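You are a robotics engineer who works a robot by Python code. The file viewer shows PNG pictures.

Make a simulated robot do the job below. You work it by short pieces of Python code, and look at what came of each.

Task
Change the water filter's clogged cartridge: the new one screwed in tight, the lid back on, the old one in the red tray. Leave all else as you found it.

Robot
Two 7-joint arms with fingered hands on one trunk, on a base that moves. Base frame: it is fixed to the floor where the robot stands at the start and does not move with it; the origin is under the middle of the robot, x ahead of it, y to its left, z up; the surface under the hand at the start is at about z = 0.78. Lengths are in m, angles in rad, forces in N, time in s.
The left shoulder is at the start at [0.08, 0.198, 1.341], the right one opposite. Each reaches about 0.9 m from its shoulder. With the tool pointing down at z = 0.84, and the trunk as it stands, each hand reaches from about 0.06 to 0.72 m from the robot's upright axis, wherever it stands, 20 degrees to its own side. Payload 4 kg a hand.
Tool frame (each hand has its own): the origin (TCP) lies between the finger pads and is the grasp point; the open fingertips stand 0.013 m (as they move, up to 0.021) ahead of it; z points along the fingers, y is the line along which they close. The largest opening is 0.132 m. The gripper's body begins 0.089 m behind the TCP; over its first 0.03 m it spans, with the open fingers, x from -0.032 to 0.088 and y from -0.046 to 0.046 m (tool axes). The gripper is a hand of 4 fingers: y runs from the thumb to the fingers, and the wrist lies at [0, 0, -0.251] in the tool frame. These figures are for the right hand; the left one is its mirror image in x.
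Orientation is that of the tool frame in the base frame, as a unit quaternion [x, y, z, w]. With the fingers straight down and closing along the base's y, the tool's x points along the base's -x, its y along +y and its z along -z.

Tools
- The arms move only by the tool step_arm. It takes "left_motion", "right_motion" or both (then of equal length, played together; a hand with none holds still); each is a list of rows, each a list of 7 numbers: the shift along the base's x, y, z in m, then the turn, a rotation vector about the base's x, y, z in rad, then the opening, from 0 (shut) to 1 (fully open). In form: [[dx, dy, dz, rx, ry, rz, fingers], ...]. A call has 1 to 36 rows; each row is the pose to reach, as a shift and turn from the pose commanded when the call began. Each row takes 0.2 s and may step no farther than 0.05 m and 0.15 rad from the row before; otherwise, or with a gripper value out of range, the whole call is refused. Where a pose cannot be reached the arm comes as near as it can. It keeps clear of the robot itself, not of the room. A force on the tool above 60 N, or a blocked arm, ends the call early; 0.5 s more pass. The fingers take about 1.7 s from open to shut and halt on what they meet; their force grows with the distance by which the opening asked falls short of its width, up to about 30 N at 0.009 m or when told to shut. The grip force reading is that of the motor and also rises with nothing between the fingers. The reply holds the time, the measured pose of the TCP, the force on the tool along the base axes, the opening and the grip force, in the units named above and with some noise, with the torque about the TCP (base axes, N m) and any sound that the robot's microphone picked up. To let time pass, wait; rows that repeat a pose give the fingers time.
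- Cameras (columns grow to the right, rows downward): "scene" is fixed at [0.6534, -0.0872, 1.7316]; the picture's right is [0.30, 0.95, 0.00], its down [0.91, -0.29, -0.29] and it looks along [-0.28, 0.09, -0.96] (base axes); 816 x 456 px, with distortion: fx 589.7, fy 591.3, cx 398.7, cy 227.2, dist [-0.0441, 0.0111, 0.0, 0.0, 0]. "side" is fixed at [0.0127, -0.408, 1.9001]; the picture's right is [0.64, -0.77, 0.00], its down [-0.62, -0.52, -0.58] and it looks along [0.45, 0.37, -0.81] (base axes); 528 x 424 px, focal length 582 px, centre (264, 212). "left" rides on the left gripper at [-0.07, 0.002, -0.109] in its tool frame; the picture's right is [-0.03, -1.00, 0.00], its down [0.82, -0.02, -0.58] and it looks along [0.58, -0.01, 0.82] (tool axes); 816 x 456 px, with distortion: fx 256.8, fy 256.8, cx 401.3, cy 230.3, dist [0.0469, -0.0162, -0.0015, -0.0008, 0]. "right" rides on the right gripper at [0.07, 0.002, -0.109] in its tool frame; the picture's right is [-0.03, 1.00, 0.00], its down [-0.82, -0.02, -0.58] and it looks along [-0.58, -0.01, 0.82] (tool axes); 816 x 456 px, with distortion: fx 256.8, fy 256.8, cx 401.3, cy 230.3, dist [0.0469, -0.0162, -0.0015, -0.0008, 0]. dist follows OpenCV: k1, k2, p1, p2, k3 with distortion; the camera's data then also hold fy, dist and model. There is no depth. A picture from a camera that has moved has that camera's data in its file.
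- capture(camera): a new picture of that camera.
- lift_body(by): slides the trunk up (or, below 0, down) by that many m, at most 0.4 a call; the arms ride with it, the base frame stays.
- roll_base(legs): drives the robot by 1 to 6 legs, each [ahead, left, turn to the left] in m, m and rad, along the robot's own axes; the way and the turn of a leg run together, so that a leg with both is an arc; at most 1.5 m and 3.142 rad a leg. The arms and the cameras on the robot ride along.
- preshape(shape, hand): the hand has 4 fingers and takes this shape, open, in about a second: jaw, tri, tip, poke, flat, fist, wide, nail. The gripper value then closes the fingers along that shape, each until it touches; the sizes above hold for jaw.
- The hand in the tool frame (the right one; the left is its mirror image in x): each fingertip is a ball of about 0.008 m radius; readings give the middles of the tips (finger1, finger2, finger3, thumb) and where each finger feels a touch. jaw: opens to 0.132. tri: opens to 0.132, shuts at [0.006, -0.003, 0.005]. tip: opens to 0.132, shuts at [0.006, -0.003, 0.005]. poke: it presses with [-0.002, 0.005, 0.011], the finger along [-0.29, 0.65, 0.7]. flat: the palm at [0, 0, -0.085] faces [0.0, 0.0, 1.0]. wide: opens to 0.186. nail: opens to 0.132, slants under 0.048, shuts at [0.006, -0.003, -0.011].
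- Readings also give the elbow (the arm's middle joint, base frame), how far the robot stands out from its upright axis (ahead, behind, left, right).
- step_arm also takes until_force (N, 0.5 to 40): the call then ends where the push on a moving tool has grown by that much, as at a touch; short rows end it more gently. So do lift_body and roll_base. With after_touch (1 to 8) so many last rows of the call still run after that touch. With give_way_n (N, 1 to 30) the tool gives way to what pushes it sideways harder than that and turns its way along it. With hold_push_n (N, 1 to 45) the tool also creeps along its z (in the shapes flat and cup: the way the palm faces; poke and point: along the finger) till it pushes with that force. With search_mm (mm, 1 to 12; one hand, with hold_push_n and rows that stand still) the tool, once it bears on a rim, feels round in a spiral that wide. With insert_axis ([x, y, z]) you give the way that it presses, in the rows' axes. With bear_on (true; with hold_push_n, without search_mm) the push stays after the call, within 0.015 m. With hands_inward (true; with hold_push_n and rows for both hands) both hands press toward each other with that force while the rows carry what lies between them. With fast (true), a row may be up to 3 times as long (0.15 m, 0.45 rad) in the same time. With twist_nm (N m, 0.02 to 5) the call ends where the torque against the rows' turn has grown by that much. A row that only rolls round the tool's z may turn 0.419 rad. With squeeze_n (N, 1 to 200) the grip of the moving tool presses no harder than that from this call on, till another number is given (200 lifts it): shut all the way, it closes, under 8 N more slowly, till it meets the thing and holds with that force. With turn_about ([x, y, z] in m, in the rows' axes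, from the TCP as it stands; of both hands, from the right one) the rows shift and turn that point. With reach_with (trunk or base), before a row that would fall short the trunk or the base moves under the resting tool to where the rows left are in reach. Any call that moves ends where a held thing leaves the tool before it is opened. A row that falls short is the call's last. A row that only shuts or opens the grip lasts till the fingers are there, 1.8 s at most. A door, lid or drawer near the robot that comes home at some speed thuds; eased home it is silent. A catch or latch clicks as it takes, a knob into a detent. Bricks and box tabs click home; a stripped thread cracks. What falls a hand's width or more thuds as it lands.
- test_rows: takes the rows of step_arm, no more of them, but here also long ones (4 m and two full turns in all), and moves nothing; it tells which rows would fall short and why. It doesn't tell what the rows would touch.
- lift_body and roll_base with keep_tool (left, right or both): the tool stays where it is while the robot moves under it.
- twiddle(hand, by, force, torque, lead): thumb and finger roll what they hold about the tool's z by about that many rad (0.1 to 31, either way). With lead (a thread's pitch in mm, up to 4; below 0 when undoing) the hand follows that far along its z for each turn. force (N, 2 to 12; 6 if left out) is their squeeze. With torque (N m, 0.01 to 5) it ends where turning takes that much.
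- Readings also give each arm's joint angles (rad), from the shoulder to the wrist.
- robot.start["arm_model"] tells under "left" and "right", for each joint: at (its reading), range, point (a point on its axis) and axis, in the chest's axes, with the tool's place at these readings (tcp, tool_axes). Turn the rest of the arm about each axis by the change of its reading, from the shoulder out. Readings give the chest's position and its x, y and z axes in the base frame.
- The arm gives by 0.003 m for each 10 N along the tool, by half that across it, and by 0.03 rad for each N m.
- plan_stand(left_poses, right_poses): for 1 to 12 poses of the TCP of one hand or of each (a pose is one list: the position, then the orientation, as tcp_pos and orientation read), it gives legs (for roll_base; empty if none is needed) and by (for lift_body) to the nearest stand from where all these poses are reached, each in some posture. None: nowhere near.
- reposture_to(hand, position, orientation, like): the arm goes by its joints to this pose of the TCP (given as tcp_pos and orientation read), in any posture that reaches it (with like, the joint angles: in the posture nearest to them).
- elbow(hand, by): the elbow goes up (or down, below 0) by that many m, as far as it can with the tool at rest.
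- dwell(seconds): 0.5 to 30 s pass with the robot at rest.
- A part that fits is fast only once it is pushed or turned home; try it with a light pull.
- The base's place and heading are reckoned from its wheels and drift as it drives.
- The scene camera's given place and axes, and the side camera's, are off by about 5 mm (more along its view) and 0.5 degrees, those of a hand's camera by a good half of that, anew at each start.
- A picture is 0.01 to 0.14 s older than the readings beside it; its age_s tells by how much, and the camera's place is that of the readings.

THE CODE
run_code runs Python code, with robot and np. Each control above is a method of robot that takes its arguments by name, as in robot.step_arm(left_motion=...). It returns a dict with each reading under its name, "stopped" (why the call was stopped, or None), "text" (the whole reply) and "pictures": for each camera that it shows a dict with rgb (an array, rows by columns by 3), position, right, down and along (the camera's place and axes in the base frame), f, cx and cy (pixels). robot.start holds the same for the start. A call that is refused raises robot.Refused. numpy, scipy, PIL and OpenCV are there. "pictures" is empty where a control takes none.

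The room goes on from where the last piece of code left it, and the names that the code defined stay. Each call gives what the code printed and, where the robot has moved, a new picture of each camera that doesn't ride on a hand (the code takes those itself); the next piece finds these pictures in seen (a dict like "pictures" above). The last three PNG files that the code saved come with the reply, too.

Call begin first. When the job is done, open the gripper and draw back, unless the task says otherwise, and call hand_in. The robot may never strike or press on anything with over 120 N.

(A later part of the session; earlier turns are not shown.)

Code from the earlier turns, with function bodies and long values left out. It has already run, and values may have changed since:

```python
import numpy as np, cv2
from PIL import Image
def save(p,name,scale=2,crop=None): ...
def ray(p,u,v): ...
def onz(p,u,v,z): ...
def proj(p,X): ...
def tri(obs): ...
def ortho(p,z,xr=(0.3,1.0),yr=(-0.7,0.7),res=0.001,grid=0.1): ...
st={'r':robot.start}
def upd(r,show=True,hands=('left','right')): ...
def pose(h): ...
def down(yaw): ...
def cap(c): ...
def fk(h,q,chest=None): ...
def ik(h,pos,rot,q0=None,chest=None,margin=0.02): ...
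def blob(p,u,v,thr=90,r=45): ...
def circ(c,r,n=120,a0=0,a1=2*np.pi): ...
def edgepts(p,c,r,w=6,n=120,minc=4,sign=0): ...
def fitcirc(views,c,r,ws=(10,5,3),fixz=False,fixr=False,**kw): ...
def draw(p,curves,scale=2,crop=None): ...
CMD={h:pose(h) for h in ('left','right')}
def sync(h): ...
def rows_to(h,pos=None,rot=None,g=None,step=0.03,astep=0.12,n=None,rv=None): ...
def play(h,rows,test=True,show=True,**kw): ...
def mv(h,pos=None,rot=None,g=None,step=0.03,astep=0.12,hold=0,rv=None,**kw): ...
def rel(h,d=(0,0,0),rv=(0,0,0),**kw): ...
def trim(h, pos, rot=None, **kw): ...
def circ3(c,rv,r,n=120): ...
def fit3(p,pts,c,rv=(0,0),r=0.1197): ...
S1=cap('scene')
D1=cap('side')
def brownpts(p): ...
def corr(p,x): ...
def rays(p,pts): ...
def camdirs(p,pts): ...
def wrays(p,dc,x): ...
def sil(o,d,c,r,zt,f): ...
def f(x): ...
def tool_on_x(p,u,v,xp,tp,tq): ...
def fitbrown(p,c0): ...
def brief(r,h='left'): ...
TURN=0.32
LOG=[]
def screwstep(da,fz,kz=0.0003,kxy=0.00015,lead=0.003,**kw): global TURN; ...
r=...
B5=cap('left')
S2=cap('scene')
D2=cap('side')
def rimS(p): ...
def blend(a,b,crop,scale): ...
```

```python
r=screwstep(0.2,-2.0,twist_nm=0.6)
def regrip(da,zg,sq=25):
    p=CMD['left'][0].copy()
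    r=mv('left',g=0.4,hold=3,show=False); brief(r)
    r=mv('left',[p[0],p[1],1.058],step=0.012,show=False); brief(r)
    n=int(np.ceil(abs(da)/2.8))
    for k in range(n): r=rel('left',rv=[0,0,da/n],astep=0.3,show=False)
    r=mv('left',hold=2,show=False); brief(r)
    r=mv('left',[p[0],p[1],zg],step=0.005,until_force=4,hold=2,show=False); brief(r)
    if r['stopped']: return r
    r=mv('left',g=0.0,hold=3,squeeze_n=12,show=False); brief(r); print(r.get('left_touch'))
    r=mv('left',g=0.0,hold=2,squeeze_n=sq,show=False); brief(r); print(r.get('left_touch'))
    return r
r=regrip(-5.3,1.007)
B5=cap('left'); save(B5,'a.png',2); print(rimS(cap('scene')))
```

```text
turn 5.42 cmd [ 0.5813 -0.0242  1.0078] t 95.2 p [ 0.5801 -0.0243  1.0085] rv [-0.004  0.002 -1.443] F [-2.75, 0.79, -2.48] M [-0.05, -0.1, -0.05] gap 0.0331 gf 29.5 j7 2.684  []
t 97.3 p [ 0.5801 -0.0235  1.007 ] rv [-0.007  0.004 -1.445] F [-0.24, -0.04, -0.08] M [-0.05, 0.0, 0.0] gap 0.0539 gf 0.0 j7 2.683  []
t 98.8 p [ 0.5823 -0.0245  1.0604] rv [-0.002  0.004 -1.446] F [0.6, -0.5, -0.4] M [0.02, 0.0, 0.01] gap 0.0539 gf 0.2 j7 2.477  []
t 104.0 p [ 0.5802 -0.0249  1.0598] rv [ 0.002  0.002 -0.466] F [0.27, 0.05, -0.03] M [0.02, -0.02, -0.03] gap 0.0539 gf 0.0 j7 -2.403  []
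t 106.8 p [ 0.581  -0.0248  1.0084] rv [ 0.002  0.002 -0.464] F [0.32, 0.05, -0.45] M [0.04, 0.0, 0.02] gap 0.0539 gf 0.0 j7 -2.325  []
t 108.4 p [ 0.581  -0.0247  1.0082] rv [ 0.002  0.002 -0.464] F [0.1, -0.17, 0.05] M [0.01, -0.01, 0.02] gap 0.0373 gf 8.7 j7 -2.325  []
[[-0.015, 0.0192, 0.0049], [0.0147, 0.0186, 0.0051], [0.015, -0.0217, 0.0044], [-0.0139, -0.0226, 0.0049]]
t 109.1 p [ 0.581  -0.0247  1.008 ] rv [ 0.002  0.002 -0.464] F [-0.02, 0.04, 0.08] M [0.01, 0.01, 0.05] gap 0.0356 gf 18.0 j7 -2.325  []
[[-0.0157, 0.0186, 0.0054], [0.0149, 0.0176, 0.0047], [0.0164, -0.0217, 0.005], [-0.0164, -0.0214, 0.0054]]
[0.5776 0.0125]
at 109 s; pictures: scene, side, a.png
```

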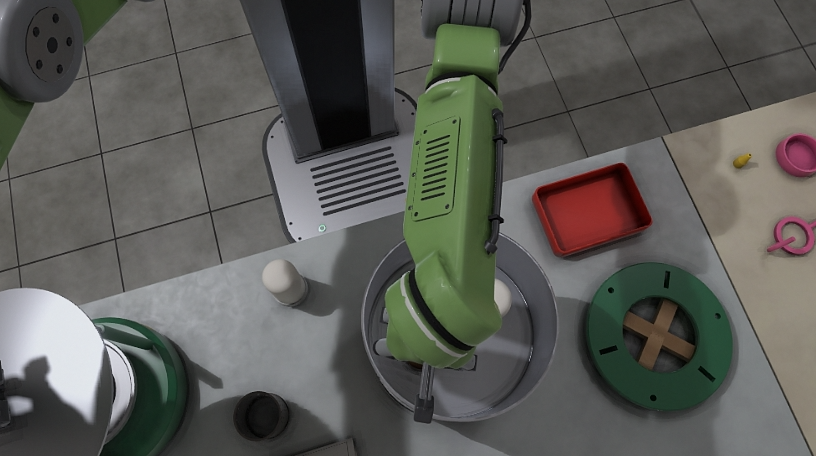

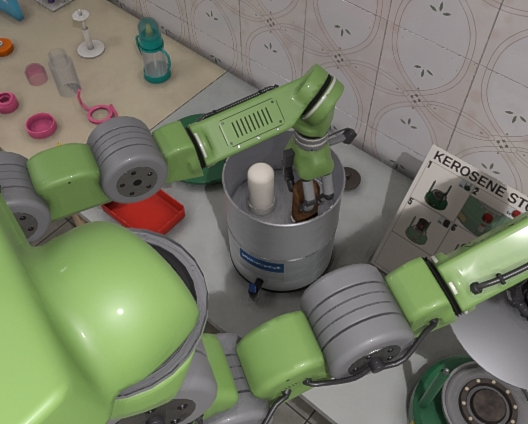

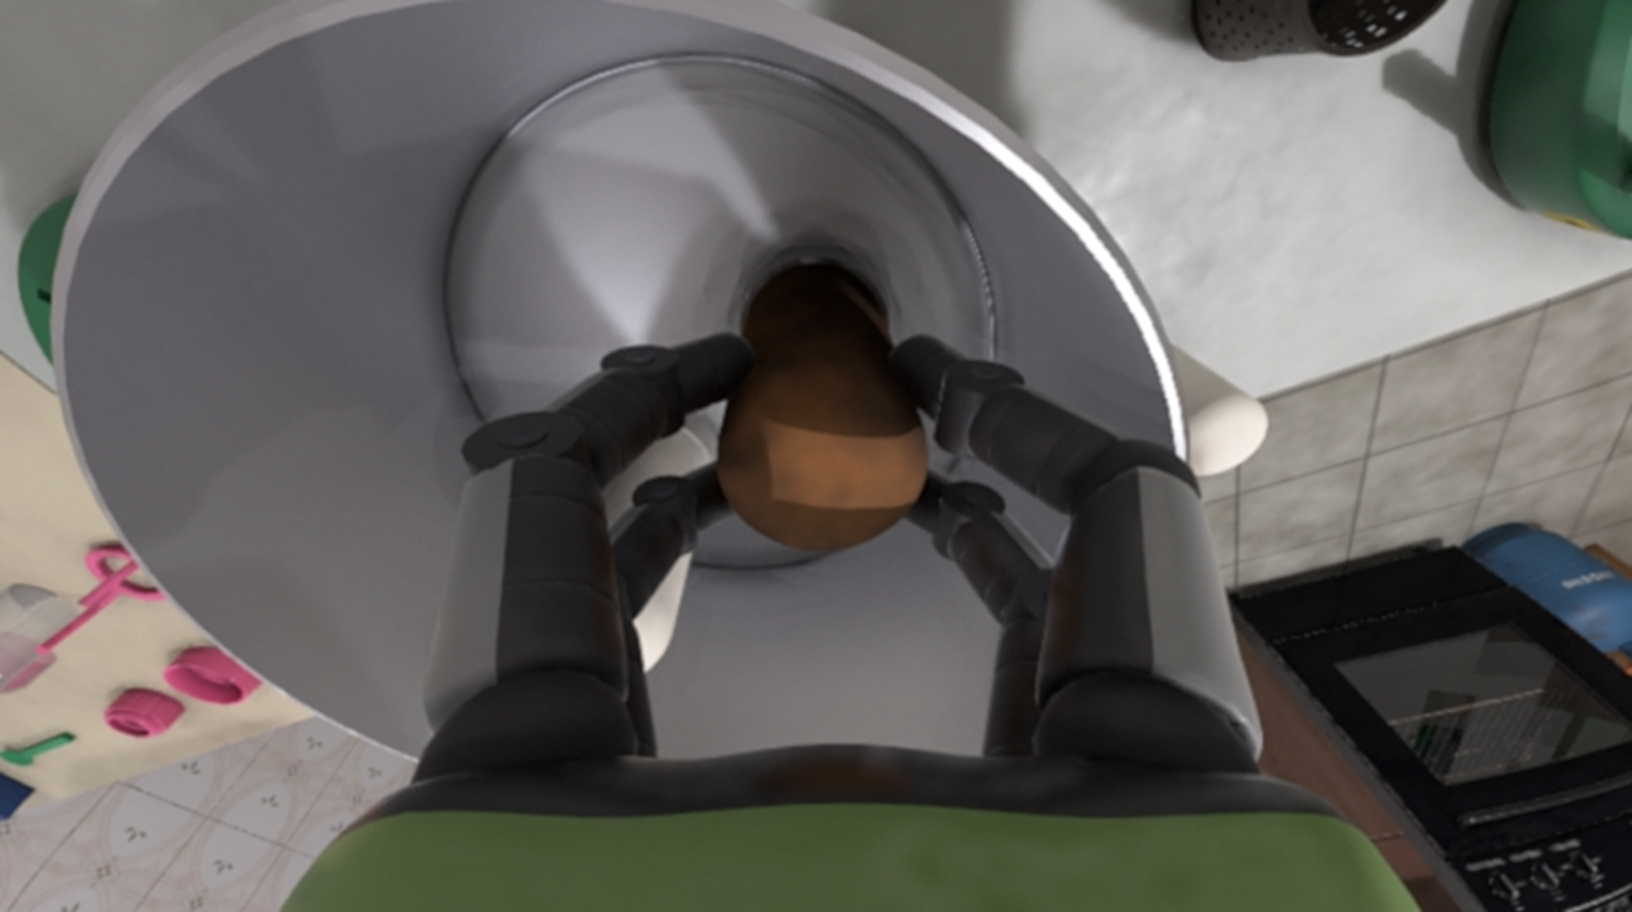

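```python
z0=CMD['left'][0][2]
for i in range(14):
    r=screwstep(0.35,-3.0,twist_nm=0.6,lead=0.002)
    if r['stopped'] or np.linalg.norm(r['left_wrist_force'])>15 or r['left_joint angles'][6]>2.5 or CMD['left'][0][2]>z0+0.006: break
print(r['left_fingertips'],r.get('left_touch'))
B5=cap('left'); save(B5,'a.png',2); save(cap('side'),'b.png',5,(220,90,380,300)); print(rimS(cap('scene')))
```

```text
turn 5.77 cmd [ 0.5813 -0.0242  1.008 ] t 110.7 p [ 0.58   -0.0231  1.0088] rv [ 0.004  0.    -0.114] F [-0.51, 0.19, -0.22] M [-0.01, -0.02, 0.01] gap 0.0356 gf 17.3 j7 -1.993  []
turn 6.12 cmd [ 0.5812 -0.0242  1.009 ] t 111.8 p [ 0.5809 -0.0243  1.008 ] rv [0.004 0.002 0.235] F [-0.46, 0.46, -6.07] M [-0.03, -0.04, 0.02] gap 0.0355 gf 25.1 j7 -1.665  []
turn 6.47 cmd [ 0.5811 -0.0241  1.0082] t 112.9 p [ 0.5806 -0.0248  1.0079] rv [0.004 0.    0.587] F [-0.69, 0.72, -4.45] M [-0.06, 0.04, -0.05] gap 0.0356 gf 24.8 j7 -1.328  []
turn 6.82 cmd [ 0.581  -0.024   1.0078] t 114.0 p [ 0.5802 -0.0239  1.0089] rv [0.002 0.    0.935] F [-1.2, -1.02, -3.71] M [-0.05, 0.0, -0.02] gap 0.0356 gf 25.2 j7 -0.998  []
turn 7.17 cmd [ 0.5808 -0.0241  1.0077] t 115.1 p [ 0.5799 -0.0244  1.0089] rv [0.002 0.    1.287] F [-0.22, -1.71, -2.4] M [-0.06, -0.02, -0.04] gap 0.0355 gf 25.0 j7 -0.667  []
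turn 7.52 cmd [ 0.5808 -0.0244  1.008 ] t 116.2 p [ 0.5799 -0.025   1.0089] rv [ 0.002 -0.     1.636] F [-0.93, -1.48, -3.11] M [-0.04, -0.06, -0.01] gap 0.0357 gf 25.0 j7 -0.335  []
turn 7.87 cmd [ 0.5807 -0.0246  1.0081] t 117.3 p [ 0.58   -0.0254  1.009 ] rv [-0.    -0.     1.982] F [0.76, -4.17, -3.44] M [-0.05, -0.01, -0.03] gap 0.0357 gf 24.9 j7 -0.005  []
turn 8.22 cmd [ 0.5808 -0.0252  1.0081] t 118.4 p [ 0.5806 -0.0271  1.0092] rv [0.003 0.003 2.338] F [1.23, -2.92, -3.22] M [-0.03, -0.01, -0.01] gap 0.0357 gf 25.1 j7 0.332  []
turn 8.57 cmd [ 0.581  -0.0257  1.0081] t 119.5 p [ 0.5802 -0.0274  1.0093] rv [-0.   -0.    2.69] F [1.48, -2.77, -3.23] M [-0.04, -0.03, -0.02] gap 0.0357 gf 25.1 j7 0.668  []
turn 8.92 cmd [ 0.5812 -0.0261  1.0082] t 121.0 p [ 0.5808 -0.0276  1.0094] rv [ 0.006 -0.003  3.036] F [0.2, -1.74, -2.92] M [-0.04, -0.02, -0.01] gap 0.0355 gf 25.1 j7 1.0  []
turn 9.27 cmd [ 0.5812 -0.0264  1.0083] t 122.5 p [ 0.5821 -0.0279  1.009 ] rv [-0.009  0.006 -2.901] F [0.32, -1.3, -2.51] M [-0.02, -0.06, 0.04] gap 0.0353 gf 24.3 j7 1.332  []
turn 9.62 cmd [ 0.5813 -0.0265  1.0086] t 124.0 p [ 0.582  -0.0279  1.0091] rv [-0.003  0.005 -2.551] F [3.07, 0.93, -2.71] M [-0.02, -0.11, -0.02] gap 0.0355 gf 25.0 j7 1.67  []
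turn 9.97 cmd [ 0.5817 -0.0264  1.0088] t 125.5 p [ 0.5824 -0.0276  1.0092] rv [-0.002  0.005 -2.199] F [1.56, 1.41, -2.1] M [-0.01, -0.08, -0.01] gap 0.0354 gf 24.9 j7 2.005  []
turn 10.32 cmd [ 0.582  -0.0262  1.0092] t 127.0 p [ 0.5811 -0.0258  1.0096] rv [ 0.     0.007 -1.85 ] F [0.99, 2.59, -2.02] M [0.01, 0.0, -0.05] gap 0.0355 gf 25.2 j7 2.346  []
[[-0.0173, 0.0221, 0.0034], [0.0184, 0.0223, 0.0043], [0.0184, -0.0255, 0.0041], [-0.0191, -0.0249, 0.0046]] [[-0.0162, 0.0181, 0.004], [0.0157, 0.018, 0.0041], [0.0161, -0.0215, 0.0041], [-0.0168, -0.0211, 0.0037]]
[0.5777 0.0122]
at 127 s; pictures: scene, side, a.png, b.png
```

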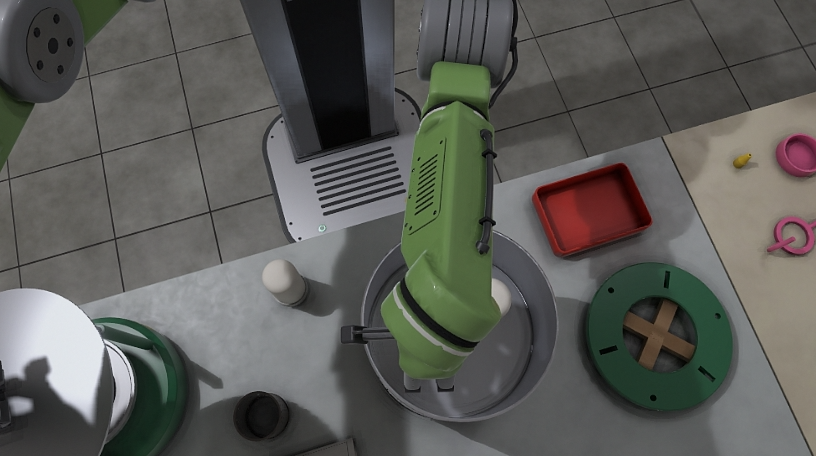

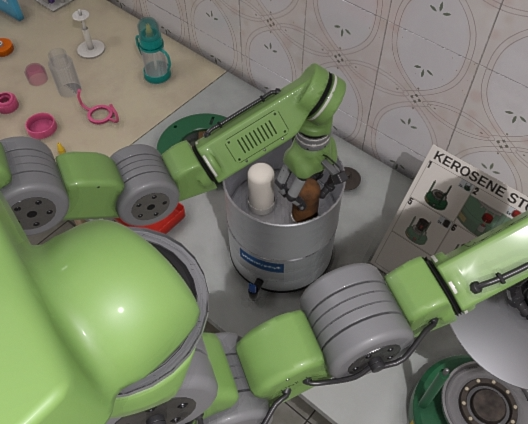

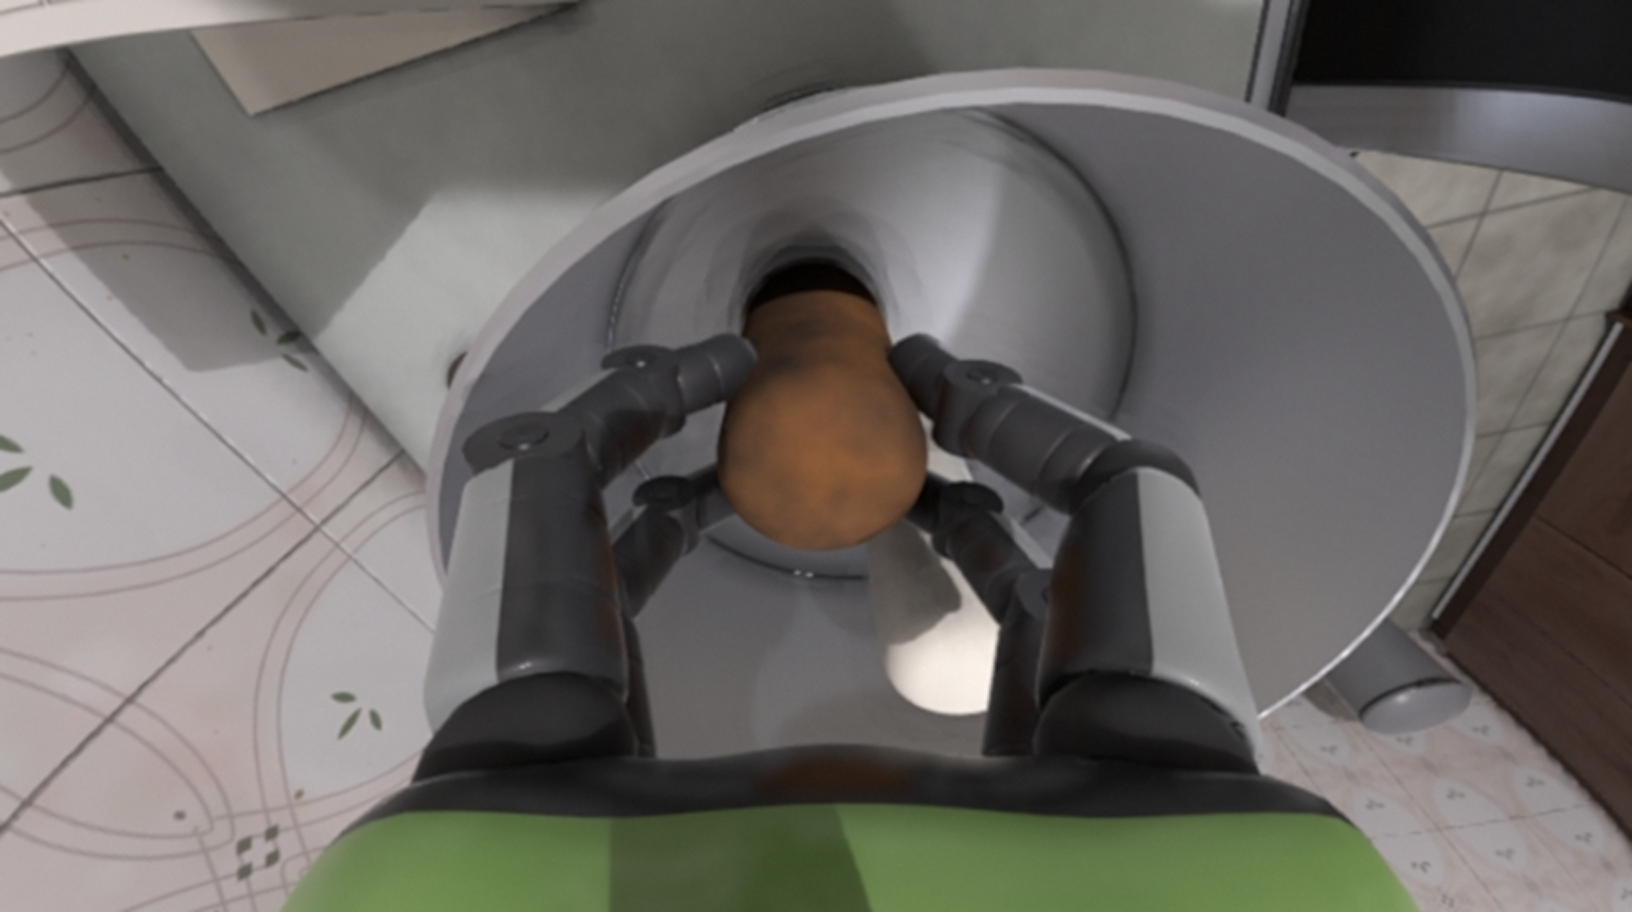

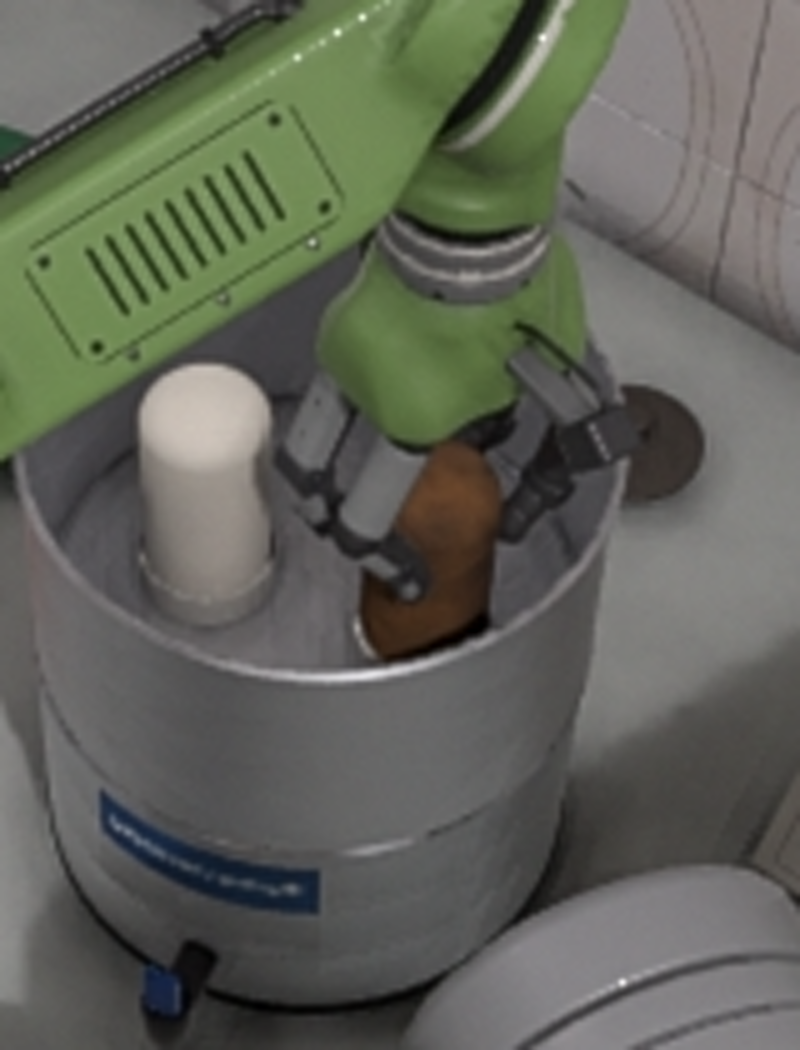

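```python
zt0=CMD['left'][0][2]
for i in range(5):
    r=rel('left',[0,0,0.0007],hold=3,show=False); print(CMD['left'][0],end=' '); brief(r)
    if r['left_mean force'][2]<-4.5: break
```

```text
[ 0.582  -0.0262  1.0099] t 128.3 p [ 0.5811 -0.0258  1.0097] rv [ 0.     0.007 -1.85 ] F [0.57, 2.29, -4.38] M [-0.01, -0.03, -0.02] gap 0.0355 gf 25.1 j7 2.344  []
[ 0.582  -0.0262  1.0106] t 129.6 p [ 0.5808 -0.0261  1.0099] rv [ 0.     0.007 -1.85 ] F [-0.45, 1.6, -7.33] M [0.01, -0.03, -0.05] gap 0.0355 gf 24.9 j7 2.34  []
at 130 s; pictures: scene, side
```

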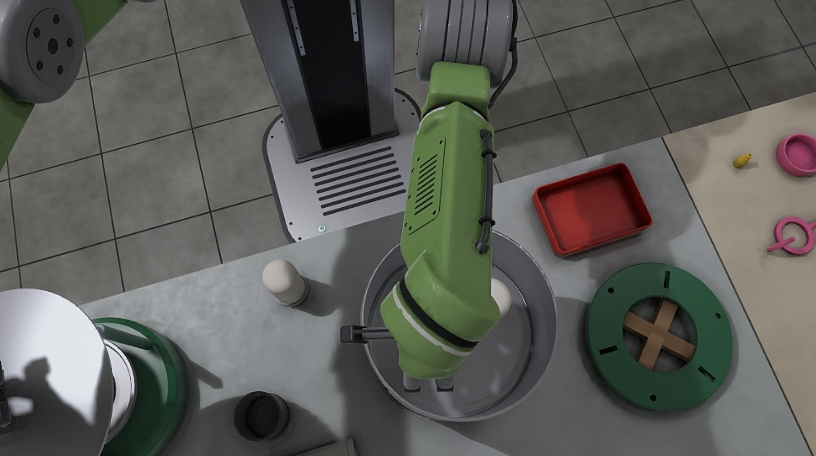

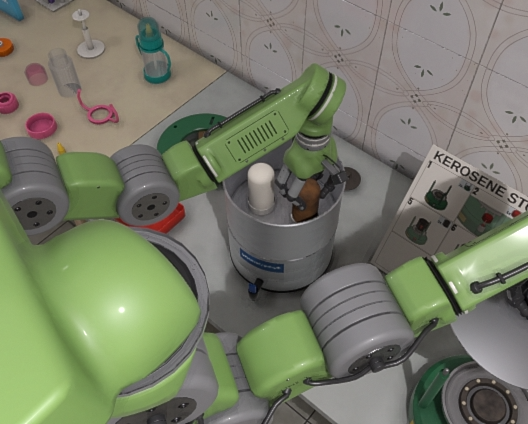

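```python
r=rel('left',[0,0,-0.0016],hold=2,show=False); brief(r)
print(r['chest position'],r['right_tcp_pos'],r['right_mean force'],r['right_joint angles'])
CMD['left'][0][:]; 
p=CMD['left'][0]; print(p)
r=mv('left',g=0.4,hold=3,show=False); brief(r)
r=mv('left',[0.5815,-0.0250,p[2]],show=False)
r=regrip(-5.0,1.0085)
z0=CMD['left'][0][2]
for i in range(14):
    r=screwstep(0.35,-3.2,twist_nm=0.6,lead=0.002)
    if r['stopped'] or np.linalg.norm(r['left_wrist_force'])>15 or r['left_joint angles'][6]>2.5 or CMD['left'][0][2]>z0+0.005: break
B5=cap('left'); save(B5,'a.png',2); save(cap('side'),'b.png',5,(220,90,380,300)); print(rimS(cap('scene')))
```

```text
t 130.7 p [ 0.5809 -0.0263  1.0097] rv [ 0.     0.007 -1.849] F [-0.68, 2.07, -4.67] M [0.01, -0.02, 0.0] gap 0.0354 gf 25.4 j7 2.346  []
[0.0069, -0.0017, 1.4196] [0.5311, -0.4506, 1.1668] [-0.05, 0.19, -2.47] [0.515, 0.356, 1.395, 0.246, 2.044, 2.644, -0.045]
[ 0.582  -0.0262  1.009 ]
t 132.8 p [ 0.5808 -0.0261  1.0095] rv [ 0.     0.007 -1.85 ] F [-0.12, 0.29, -0.27] M [-0.03, 0.0, 0.02] gap 0.0539 gf 0.0 j7 2.347  []
t 134.8 p [ 0.5807 -0.0261  1.0097] rv [ 0.     0.007 -1.85 ] F [0.14, 0.41, -0.27] M [0.02, -0.01, -0.02] gap 0.0539 gf 0.0 j7 2.339  []
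t 136.3 p [ 0.58   -0.0247  1.0598] rv [ 0.     0.007 -1.85 ] F [0.4, 0.9, 0.1] M [-0.05, -0.01, -0.01] gap 0.0539 gf 0.0 j7 2.162  []
t 141.3 p [ 0.5813 -0.026   1.0603] rv [ 0.     0.    -0.566] F [-0.18, -0.15, 0.13] M [0.0, 0.0, -0.03] gap 0.0539 gf 0.2 j7 -2.491  []
t 143.9 p [ 0.5806 -0.0255  1.0092] rv [ 0.     0.    -0.566] F [-0.15, 0.2, -0.26] M [-0.03, 0.02, 0.03] gap 0.0539 gf 0.1 j7 -2.414  []
t 145.5 p [ 0.5803 -0.0258  1.0093] rv [ 0.     0.    -0.566] F [0.09, -0.46, 0.09] M [-0.02, -0.02, -0.04] gap 0.0355 gf 8.5 j7 -2.414  []
[[-0.0153, 0.0198, 0.0049], [0.0145, 0.0198, 0.0049], [0.015, -0.0203, 0.0045], [-0.0143, -0.0204, 0.005]]
t 146.2 p [ 0.5803 -0.0256  1.0089] rv [-0.002  0.002 -0.566] F [-0.08, -0.71, 0.2] M [-0.04, 0.01, -0.04] gap 0.0355 gf 17.0 j7 -2.416  []
[[-0.0153, 0.0202, 0.0042], [0.0152, 0.0202, 0.004], [0.0152, -0.0196, 0.0046], [-0.0162, -0.0203, 0.0044]]
turn 10.67 cmd [ 0.5815 -0.0251  1.0096] t 148.1 p [ 0.5803 -0.0254  1.0093] rv [ 0.     0.002 -0.218] F [-0.03, -1.01, -0.55] M [-0.03, 0.0, 0.0] gap 0.0353 gf 25.4 j7 -2.089  []
turn 11.02 cmd [ 0.5815 -0.0253  1.0105] t 149.2 p [ 0.5809 -0.0265  1.0112] rv [0.    0.006 0.136] F [-0.12, 1.37, -3.99] M [-0.07, 0.03, -0.01] gap 0.0349 gf 25.2 j7 -1.754  []
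turn 11.37 cmd [ 0.5815 -0.0251  1.0104] t 150.4 p [ 0.5814 -0.0249  1.0104] rv [-0.002  0.006  0.485] F [0.33, 0.5, -3.87] M [-0.02, 0.0, -0.03] gap 0.0349 gf 25.0 j7 -1.424  []
turn 11.72 cmd [ 0.5815 -0.025   1.0103] t 151.9 p [ 0.5817 -0.0257  1.0117] rv [0.002 0.    0.832] F [0.55, -0.57, -3.75] M [-0.11, -0.06, -0.04] gap 0.0349 gf 24.8 j7 -1.096  []
turn 12.07 cmd [ 0.5816 -0.0251  1.0103] t 153.4 p [ 0.5818 -0.0256  1.0098] rv [0.    0.004 1.184] F [-0.06, -0.1, -3.33] M [0.0, 0.05, 0.01] gap 0.0349 gf 24.7 j7 -0.761  []
turn 12.42 cmd [ 0.5816 -0.0251  1.0103] t 154.9 p [ 0.5819 -0.0264  1.0105] rv [ 0.007 -0.002  1.531] F [0.33, 0.13, -3.92] M [-0.11, 0.02, -0.06] gap 0.0349 gf 24.8 j7 -0.428  []
turn 12.77 cmd [ 0.5816 -0.0251  1.0102] t 156.4 p [ 0.5823 -0.0265  1.0104] rv [0.007 0.005 1.885] F [0.06, -0.45, -3.5] M [-0.03, -0.04, -0.01] gap 0.0349 gf 24.1 j7 -0.096  []
turn 13.12 cmd [ 0.5816 -0.0251  1.0103] t 157.9 p [ 0.5814 -0.026   1.0121] rv [0.005 0.005 2.235] F [0.46, -1.34, -2.81] M [-0.03, -0.04, 0.0] gap 0.0343 gf 24.7 j7 0.232  []
turn 13.47 cmd [ 0.5817 -0.0253  1.0105] t 159.4 p [ 0.5815 -0.0263  1.0118] rv [ 0.005 -0.     2.585] F [0.19, -2.16, -2.55] M [-0.04, -0.05, -0.01] gap 0.0344 gf 25.4 j7 0.567  []
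turn 13.82 cmd [ 0.5817 -0.0257  1.0108] t 160.9 p [ 0.5811 -0.0265  1.012 ] rv [ 0.003 -0.     2.929] F [0.57, -1.13, -3.03] M [-0.02, -0.02, 0.02] gap 0.0344 gf 25.0 j7 0.897  []
turn 14.17 cmd [ 0.5818 -0.0258  1.011 ] t 162.4 p [ 0.5814 -0.0263  1.0122] rv [-0.009  0.    -3.002] F [0.25, -0.92, -3.13] M [-0.04, -0.07, -0.04] gap 0.0344 gf 24.8 j7 1.232  []
turn 14.52 cmd [ 0.5819 -0.026   1.0111] t 163.9 p [ 0.5809 -0.0263  1.0126] rv [-0.003  0.005 -2.651] F [0.73, -1.51, -2.85] M [-0.1, -0.12, 0.01] gap 0.0344 gf 25.4 j7 1.564  []
turn 14.87 cmd [ 0.582  -0.0262  1.0113] t 165.4 p [ 0.5818 -0.0263  1.0111] rv [-0.008  0.005 -2.298] F [-0.77, 0.49, -3.44] M [-0.02, -0.04, 0.03] gap 0.0344 gf 24.9 j7 1.909  []
turn 15.22 cmd [ 0.5819 -0.0261  1.0113] t 166.9 p [ 0.5815 -0.0264  1.0113] rv [ 0.     0.005 -1.951] F [2.92, 0.72, -3.1] M [-0.03, 0.01, -0.05] gap 0.0345 gf 25.1 j7 2.243  []
[0.5787 0.0116]
at 167 s; pictures: scene, side, a.png, b.png
```

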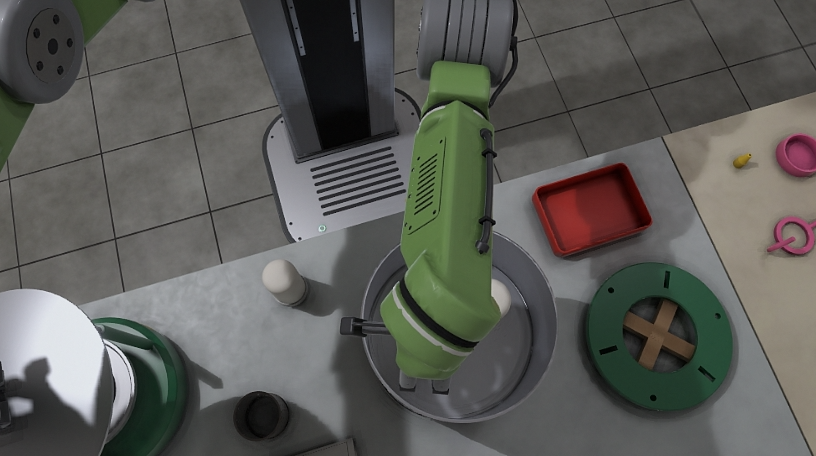

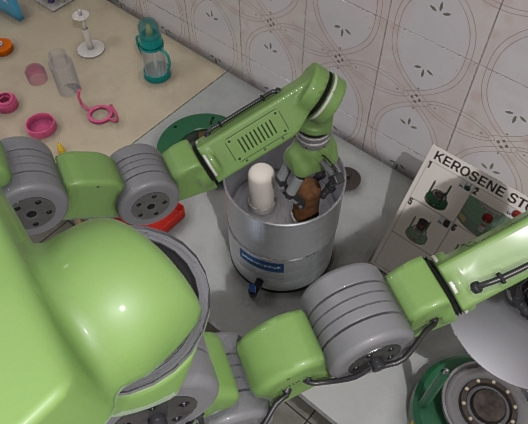

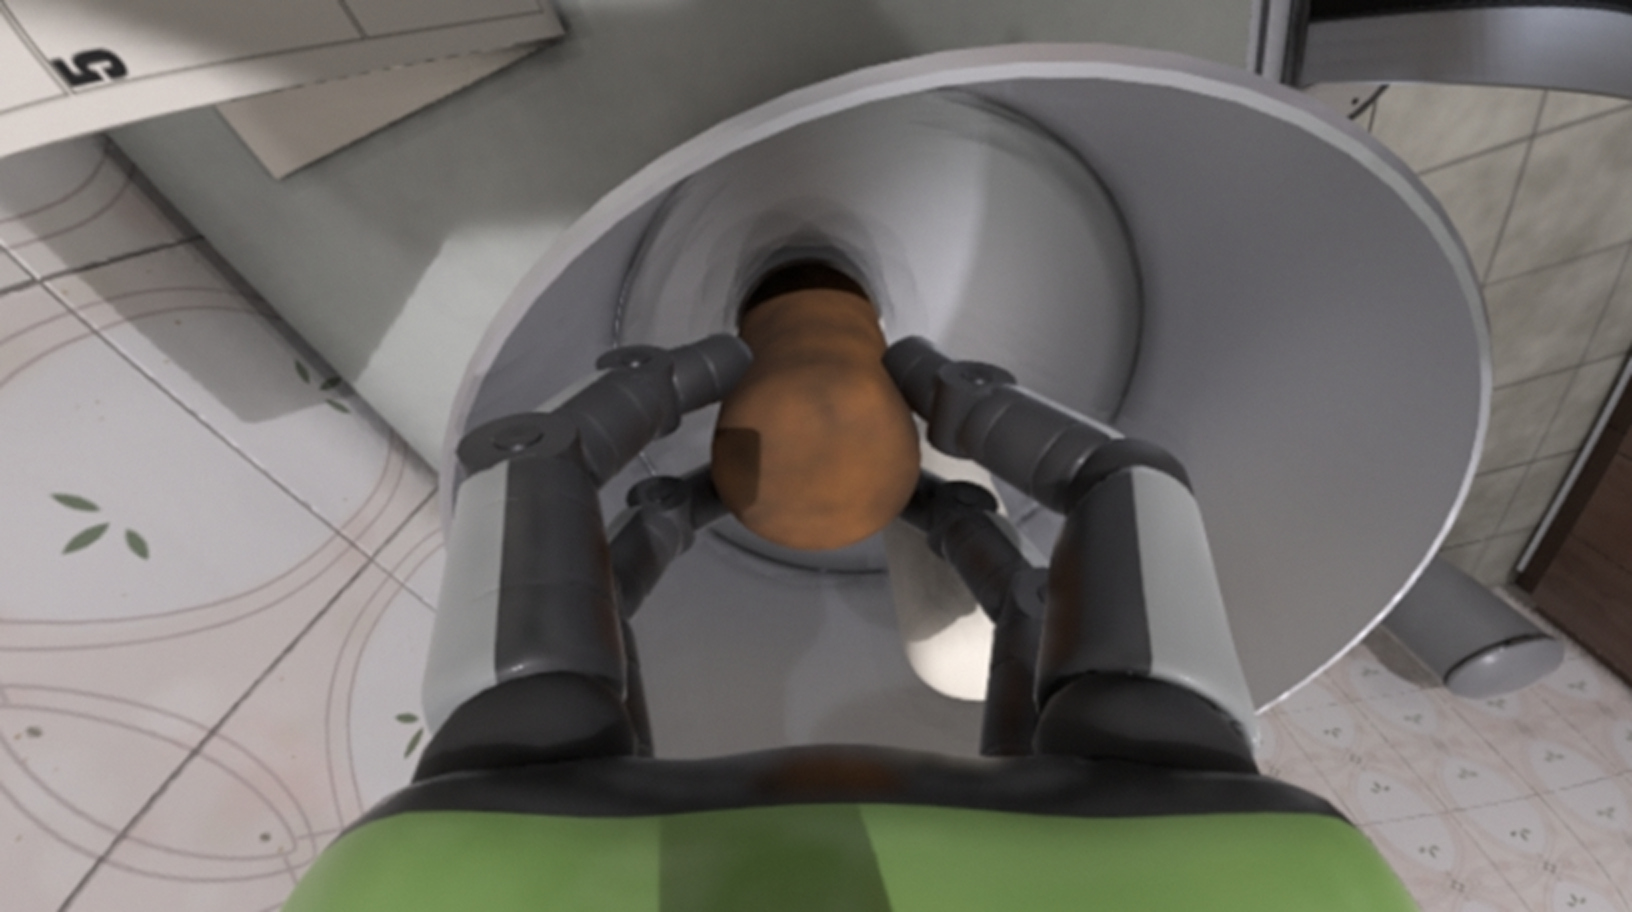

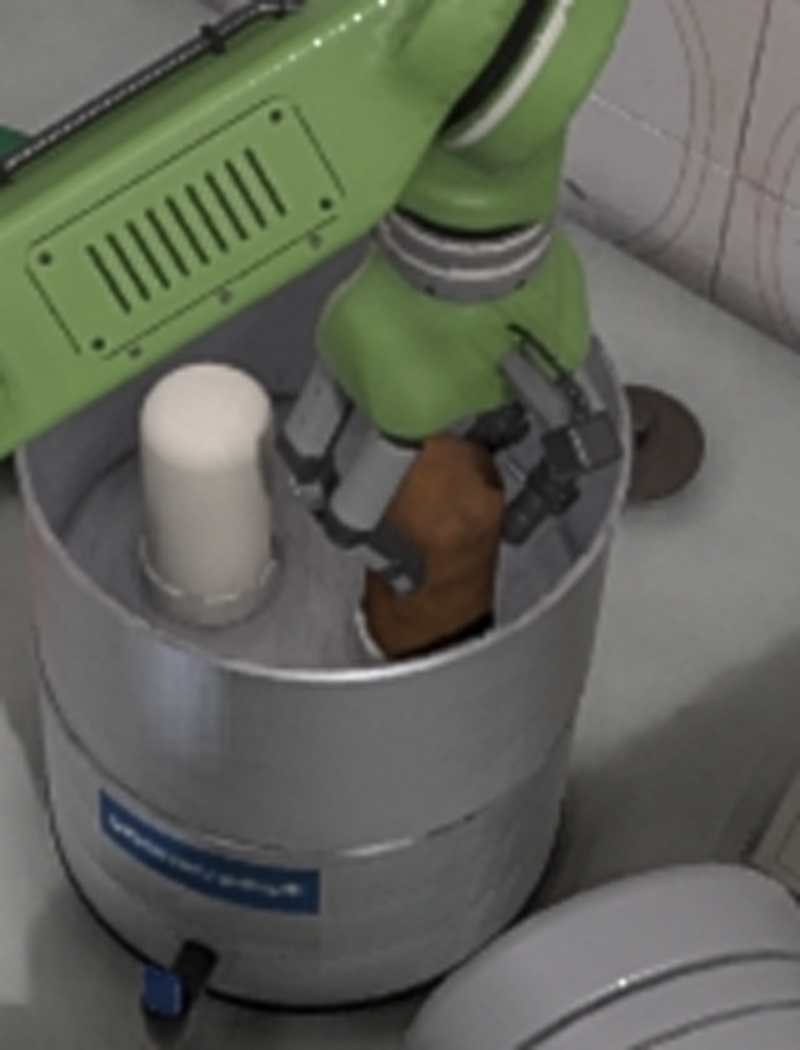

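```python
zt0=CMD['left'][0][2]; free=True
for i in range(5):
    r=rel('left',[0,0,0.0006],hold=3,show=False); print(CMD['left'][0],end=' '); brief(r)
    if r['left_mean force'][2]<-4.8: free=False; break
if not free:
    r=rel('left',[0,0,zt0-0.0005-CMD['left'][0][2]],hold=2,show=False); brief(r)
print(free)
```

```text
[ 0.5819 -0.0261  1.0119] t 168.2 p [ 0.5807 -0.0267  1.0116] rv [ 0.     0.005 -1.951] F [2.71, 0.61, -4.81] M [-0.03, -0.06, -0.01] gap 0.0345 gf 25.7 j7 2.241  []
t 169.3 p [ 0.5808 -0.0268  1.0116] rv [-0.002  0.005 -1.951] F [1.35, 1.76, -3.26] M [0.0, -0.03, -0.02] gap 0.0345 gf 25.2 j7 2.243  []
False
at 169 s; pictures: scene, side
```

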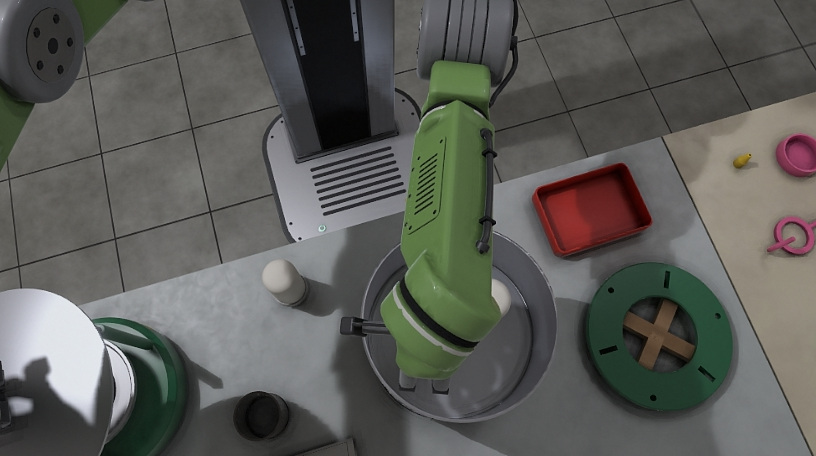

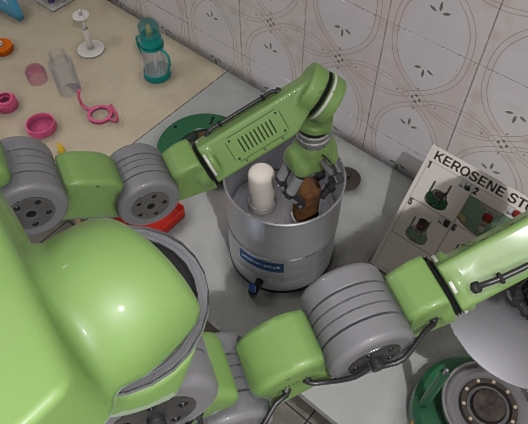

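```python
p=CMD['left'][0]
r=mv('left',g=0.4,hold=3,show=False); brief(r)
r=mv('left',[0.5817,-0.0256,p[2]],show=False)
r=regrip(-4.9,1.0095)
z0=CMD['left'][0][2]
for i in range(14):
    r=screwstep(0.35,-3.5,twist_nm=0.6,lead=0.002)
    if r['stopped'] or np.linalg.norm(r['left_wrist_force'])>15 or r['left_joint angles'][6]>2.5 or CMD['left'][0][2]>z0+0.005: break
B5=cap('left'); save(B5,'a.png',2); save(cap('side'),'b.png',5,(220,90,380,300)); print(rimS(cap('scene')))
```

```text
t 171.8 p [ 0.5804 -0.0263  1.0119] rv [ 0.     0.005 -1.951] F [0.26, 0.68, -1.87] M [0.03, 0.02, 0.01] gap 0.0533 gf 0.1 j7 2.243  []
t 172.9 p [ 0.5805 -0.0261  1.0119] rv [ 0.     0.009 -1.955] F [0.19, 0.05, 0.11] M [0.01, 0.01, 0.03] gap 0.0533 gf 0.0 j7 2.241  []
t 174.2 p [ 0.5794 -0.0263  1.059 ] rv [-0.002  0.007 -1.955] F [0.2, 0.3, -0.4] M [0.03, -0.02, 0.01] gap 0.0533 gf 0.2 j7 2.075  []
t 180.9 p [ 0.5814 -0.0255  1.06  ] rv [-0.004  0.002 -0.563] F [-0.09, -0.03, -0.04] M [-0.02, -0.04, 0.02] gap 0.0533 gf 0.1 j7 -2.482  []
t 183.4 p [ 0.5806 -0.0256  1.0103] rv [-0.004  0.002 -0.563] F [-0.03, -0.4, 0.37] M [0.0, -0.03, -0.04] gap 0.0533 gf 0.0 j7 -2.407  []
t 185.8 p [ 0.5805 -0.0256  1.0099] rv [-0.004  0.002 -0.566] F [-0.07, 0.13, -0.01] M [-0.06, 0.02, -0.02] gap 0.0356 gf 11.5 j7 -2.409  []
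[[-0.0149, 0.0215, 0.0051], [0.0146, 0.0201, 0.0051], [0.015, -0.0209, 0.0048], [-0.0161, -0.0205, 0.0044]]
t 187.3 p [ 0.5808 -0.0272  1.0102] rv [-0.004  0.004 -0.566] F [-0.77, -0.54, -0.09] M [-0.03, -0.05, -0.01] gap 0.0351 gf 25.1 j7 -2.409  []
[[-0.0149, 0.0215, 0.0033], [0.0145, 0.0201, 0.0041], [0.0154, -0.0198, 0.0044], [-0.0162, -0.02, 0.0038]]
turn 15.57 cmd [ 0.5816 -0.0257  1.0106] t 188.4 p [ 0.5807 -0.0274  1.0104] rv [-0.004  0.    -0.216] F [-0.77, -1.16, -1.73] M [0.0, -0.03, 0.0] gap 0.0351 gf 25.0 j7 -2.075  []
turn 15.92 cmd [ 0.5815 -0.0259  1.0113] t 189.6 p [ 0.5809 -0.0276  1.0106] rv [0.    0.    0.132] F [-0.28, -1.69, -4.23] M [-0.03, 0.01, -0.02] gap 0.0351 gf 25.1 j7 -1.744  []
turn 16.27 cmd [ 0.5814 -0.0261  1.0112] t 191.0 p [ 0.5807 -0.0272  1.0125] rv [0.    0.    0.483] F [-0.8, -1.13, -4.74] M [-0.04, -0.02, 0.01] gap 0.035 gf 25.0 j7 -1.41  []
turn 16.62 cmd [ 0.5813 -0.0263  1.0109] t 192.1 p [ 0.5808 -0.0273  1.0125] rv [0.    0.    0.832] F [0.45, -1.51, -2.72] M [-0.03, 0.01, -0.03] gap 0.0346 gf 24.8 j7 -1.079  []
turn 16.97 cmd [ 0.5814 -0.0265  1.0113] t 193.2 p [ 0.5811 -0.0274  1.0126] rv [0.002 0.    1.182] F [0.36, -1.41, -3.48] M [-0.05, -0.07, 0.01] gap 0.0346 gf 24.9 j7 -0.747  []
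turn 17.32 cmd [ 0.5814 -0.0267  1.0114] t 194.3 p [ 0.581  -0.0276  1.0127] rv [ 0.002 -0.002  1.534] F [1.51, 1.23, -2.68] M [0.0, -0.08, -0.02] gap 0.0346 gf 25.1 j7 -0.412  []
turn 17.67 cmd [ 0.5817 -0.0265  1.0117] t 195.6 p [ 0.5811 -0.0277  1.0129] rv [ 0.007 -0.002  1.886] F [2.24, 0.96, -3.9] M [-0.02, -0.07, 0.0] gap 0.0345 gf 25.3 j7 -0.08  []
turn 18.02 cmd [ 0.582  -0.0264  1.0117] t 197.1 p [ 0.5819 -0.0261  1.0122] rv [ 0.005 -0.002  2.233] F [-0.05, -0.77, -3.96] M [-0.01, -0.03, 0.01] gap 0.0346 gf 25.0 j7 0.255  []
turn 18.37 cmd [ 0.582  -0.0265  1.0117] t 198.6 p [ 0.582  -0.026   1.0123] rv [ 0.003 -0.005  2.585] F [-0.94, -0.51, -4.61] M [-0.02, 0.01, -0.02] gap 0.0346 gf 25.3 j7 0.59  []
turn 18.72 cmd [ 0.5818 -0.0266  1.0115] t 200.1 p [ 0.582  -0.026   1.0124] rv [ 0.006 -0.009  2.937] F [2.41, 0.9, -4.32] M [-0.06, -0.03, -0.04] gap 0.0345 gf 24.8 j7 0.922  []
turn 19.07 cmd [ 0.5822 -0.0264  1.0113] t 201.6 p [ 0.5811 -0.0271  1.0133] rv [-0.003  0.012 -2.999] F [0.45, 0.43, -2.59] M [0.04, -0.05, -0.01] gap 0.0346 gf 25.1 j7 1.255  []
turn 19.42 cmd [ 0.5823 -0.0264  1.0117] t 203.1 p [ 0.5816 -0.0268  1.0133] rv [-0.003  0.005 -2.644] F [0.67, 0.3, -2.49] M [0.05, 0.01, 0.0] gap 0.0346 gf 24.7 j7 1.595  []
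turn 19.77 cmd [ 0.5824 -0.0263  1.0121] t 204.6 p [ 0.583  -0.0277  1.0138] rv [-0.005 -0.003 -2.301] F [0.11, 0.37, -2.7] M [-0.01, 0.03, 0.04] gap 0.0346 gf 24.8 j7 1.925  []
turn 20.12 cmd [ 0.5824 -0.0263  1.0125] t 206.1 p [ 0.5834 -0.027   1.0128] rv [-0.005  0.005 -1.953] F [0.06, 0.07, -2.39] M [0.02, -0.02, 0.0] gap 0.0346 gf 25.0 j7 2.258  []
[0.5786 0.0115]
at 206 s; pictures: scene, side, a.png, b.png
```

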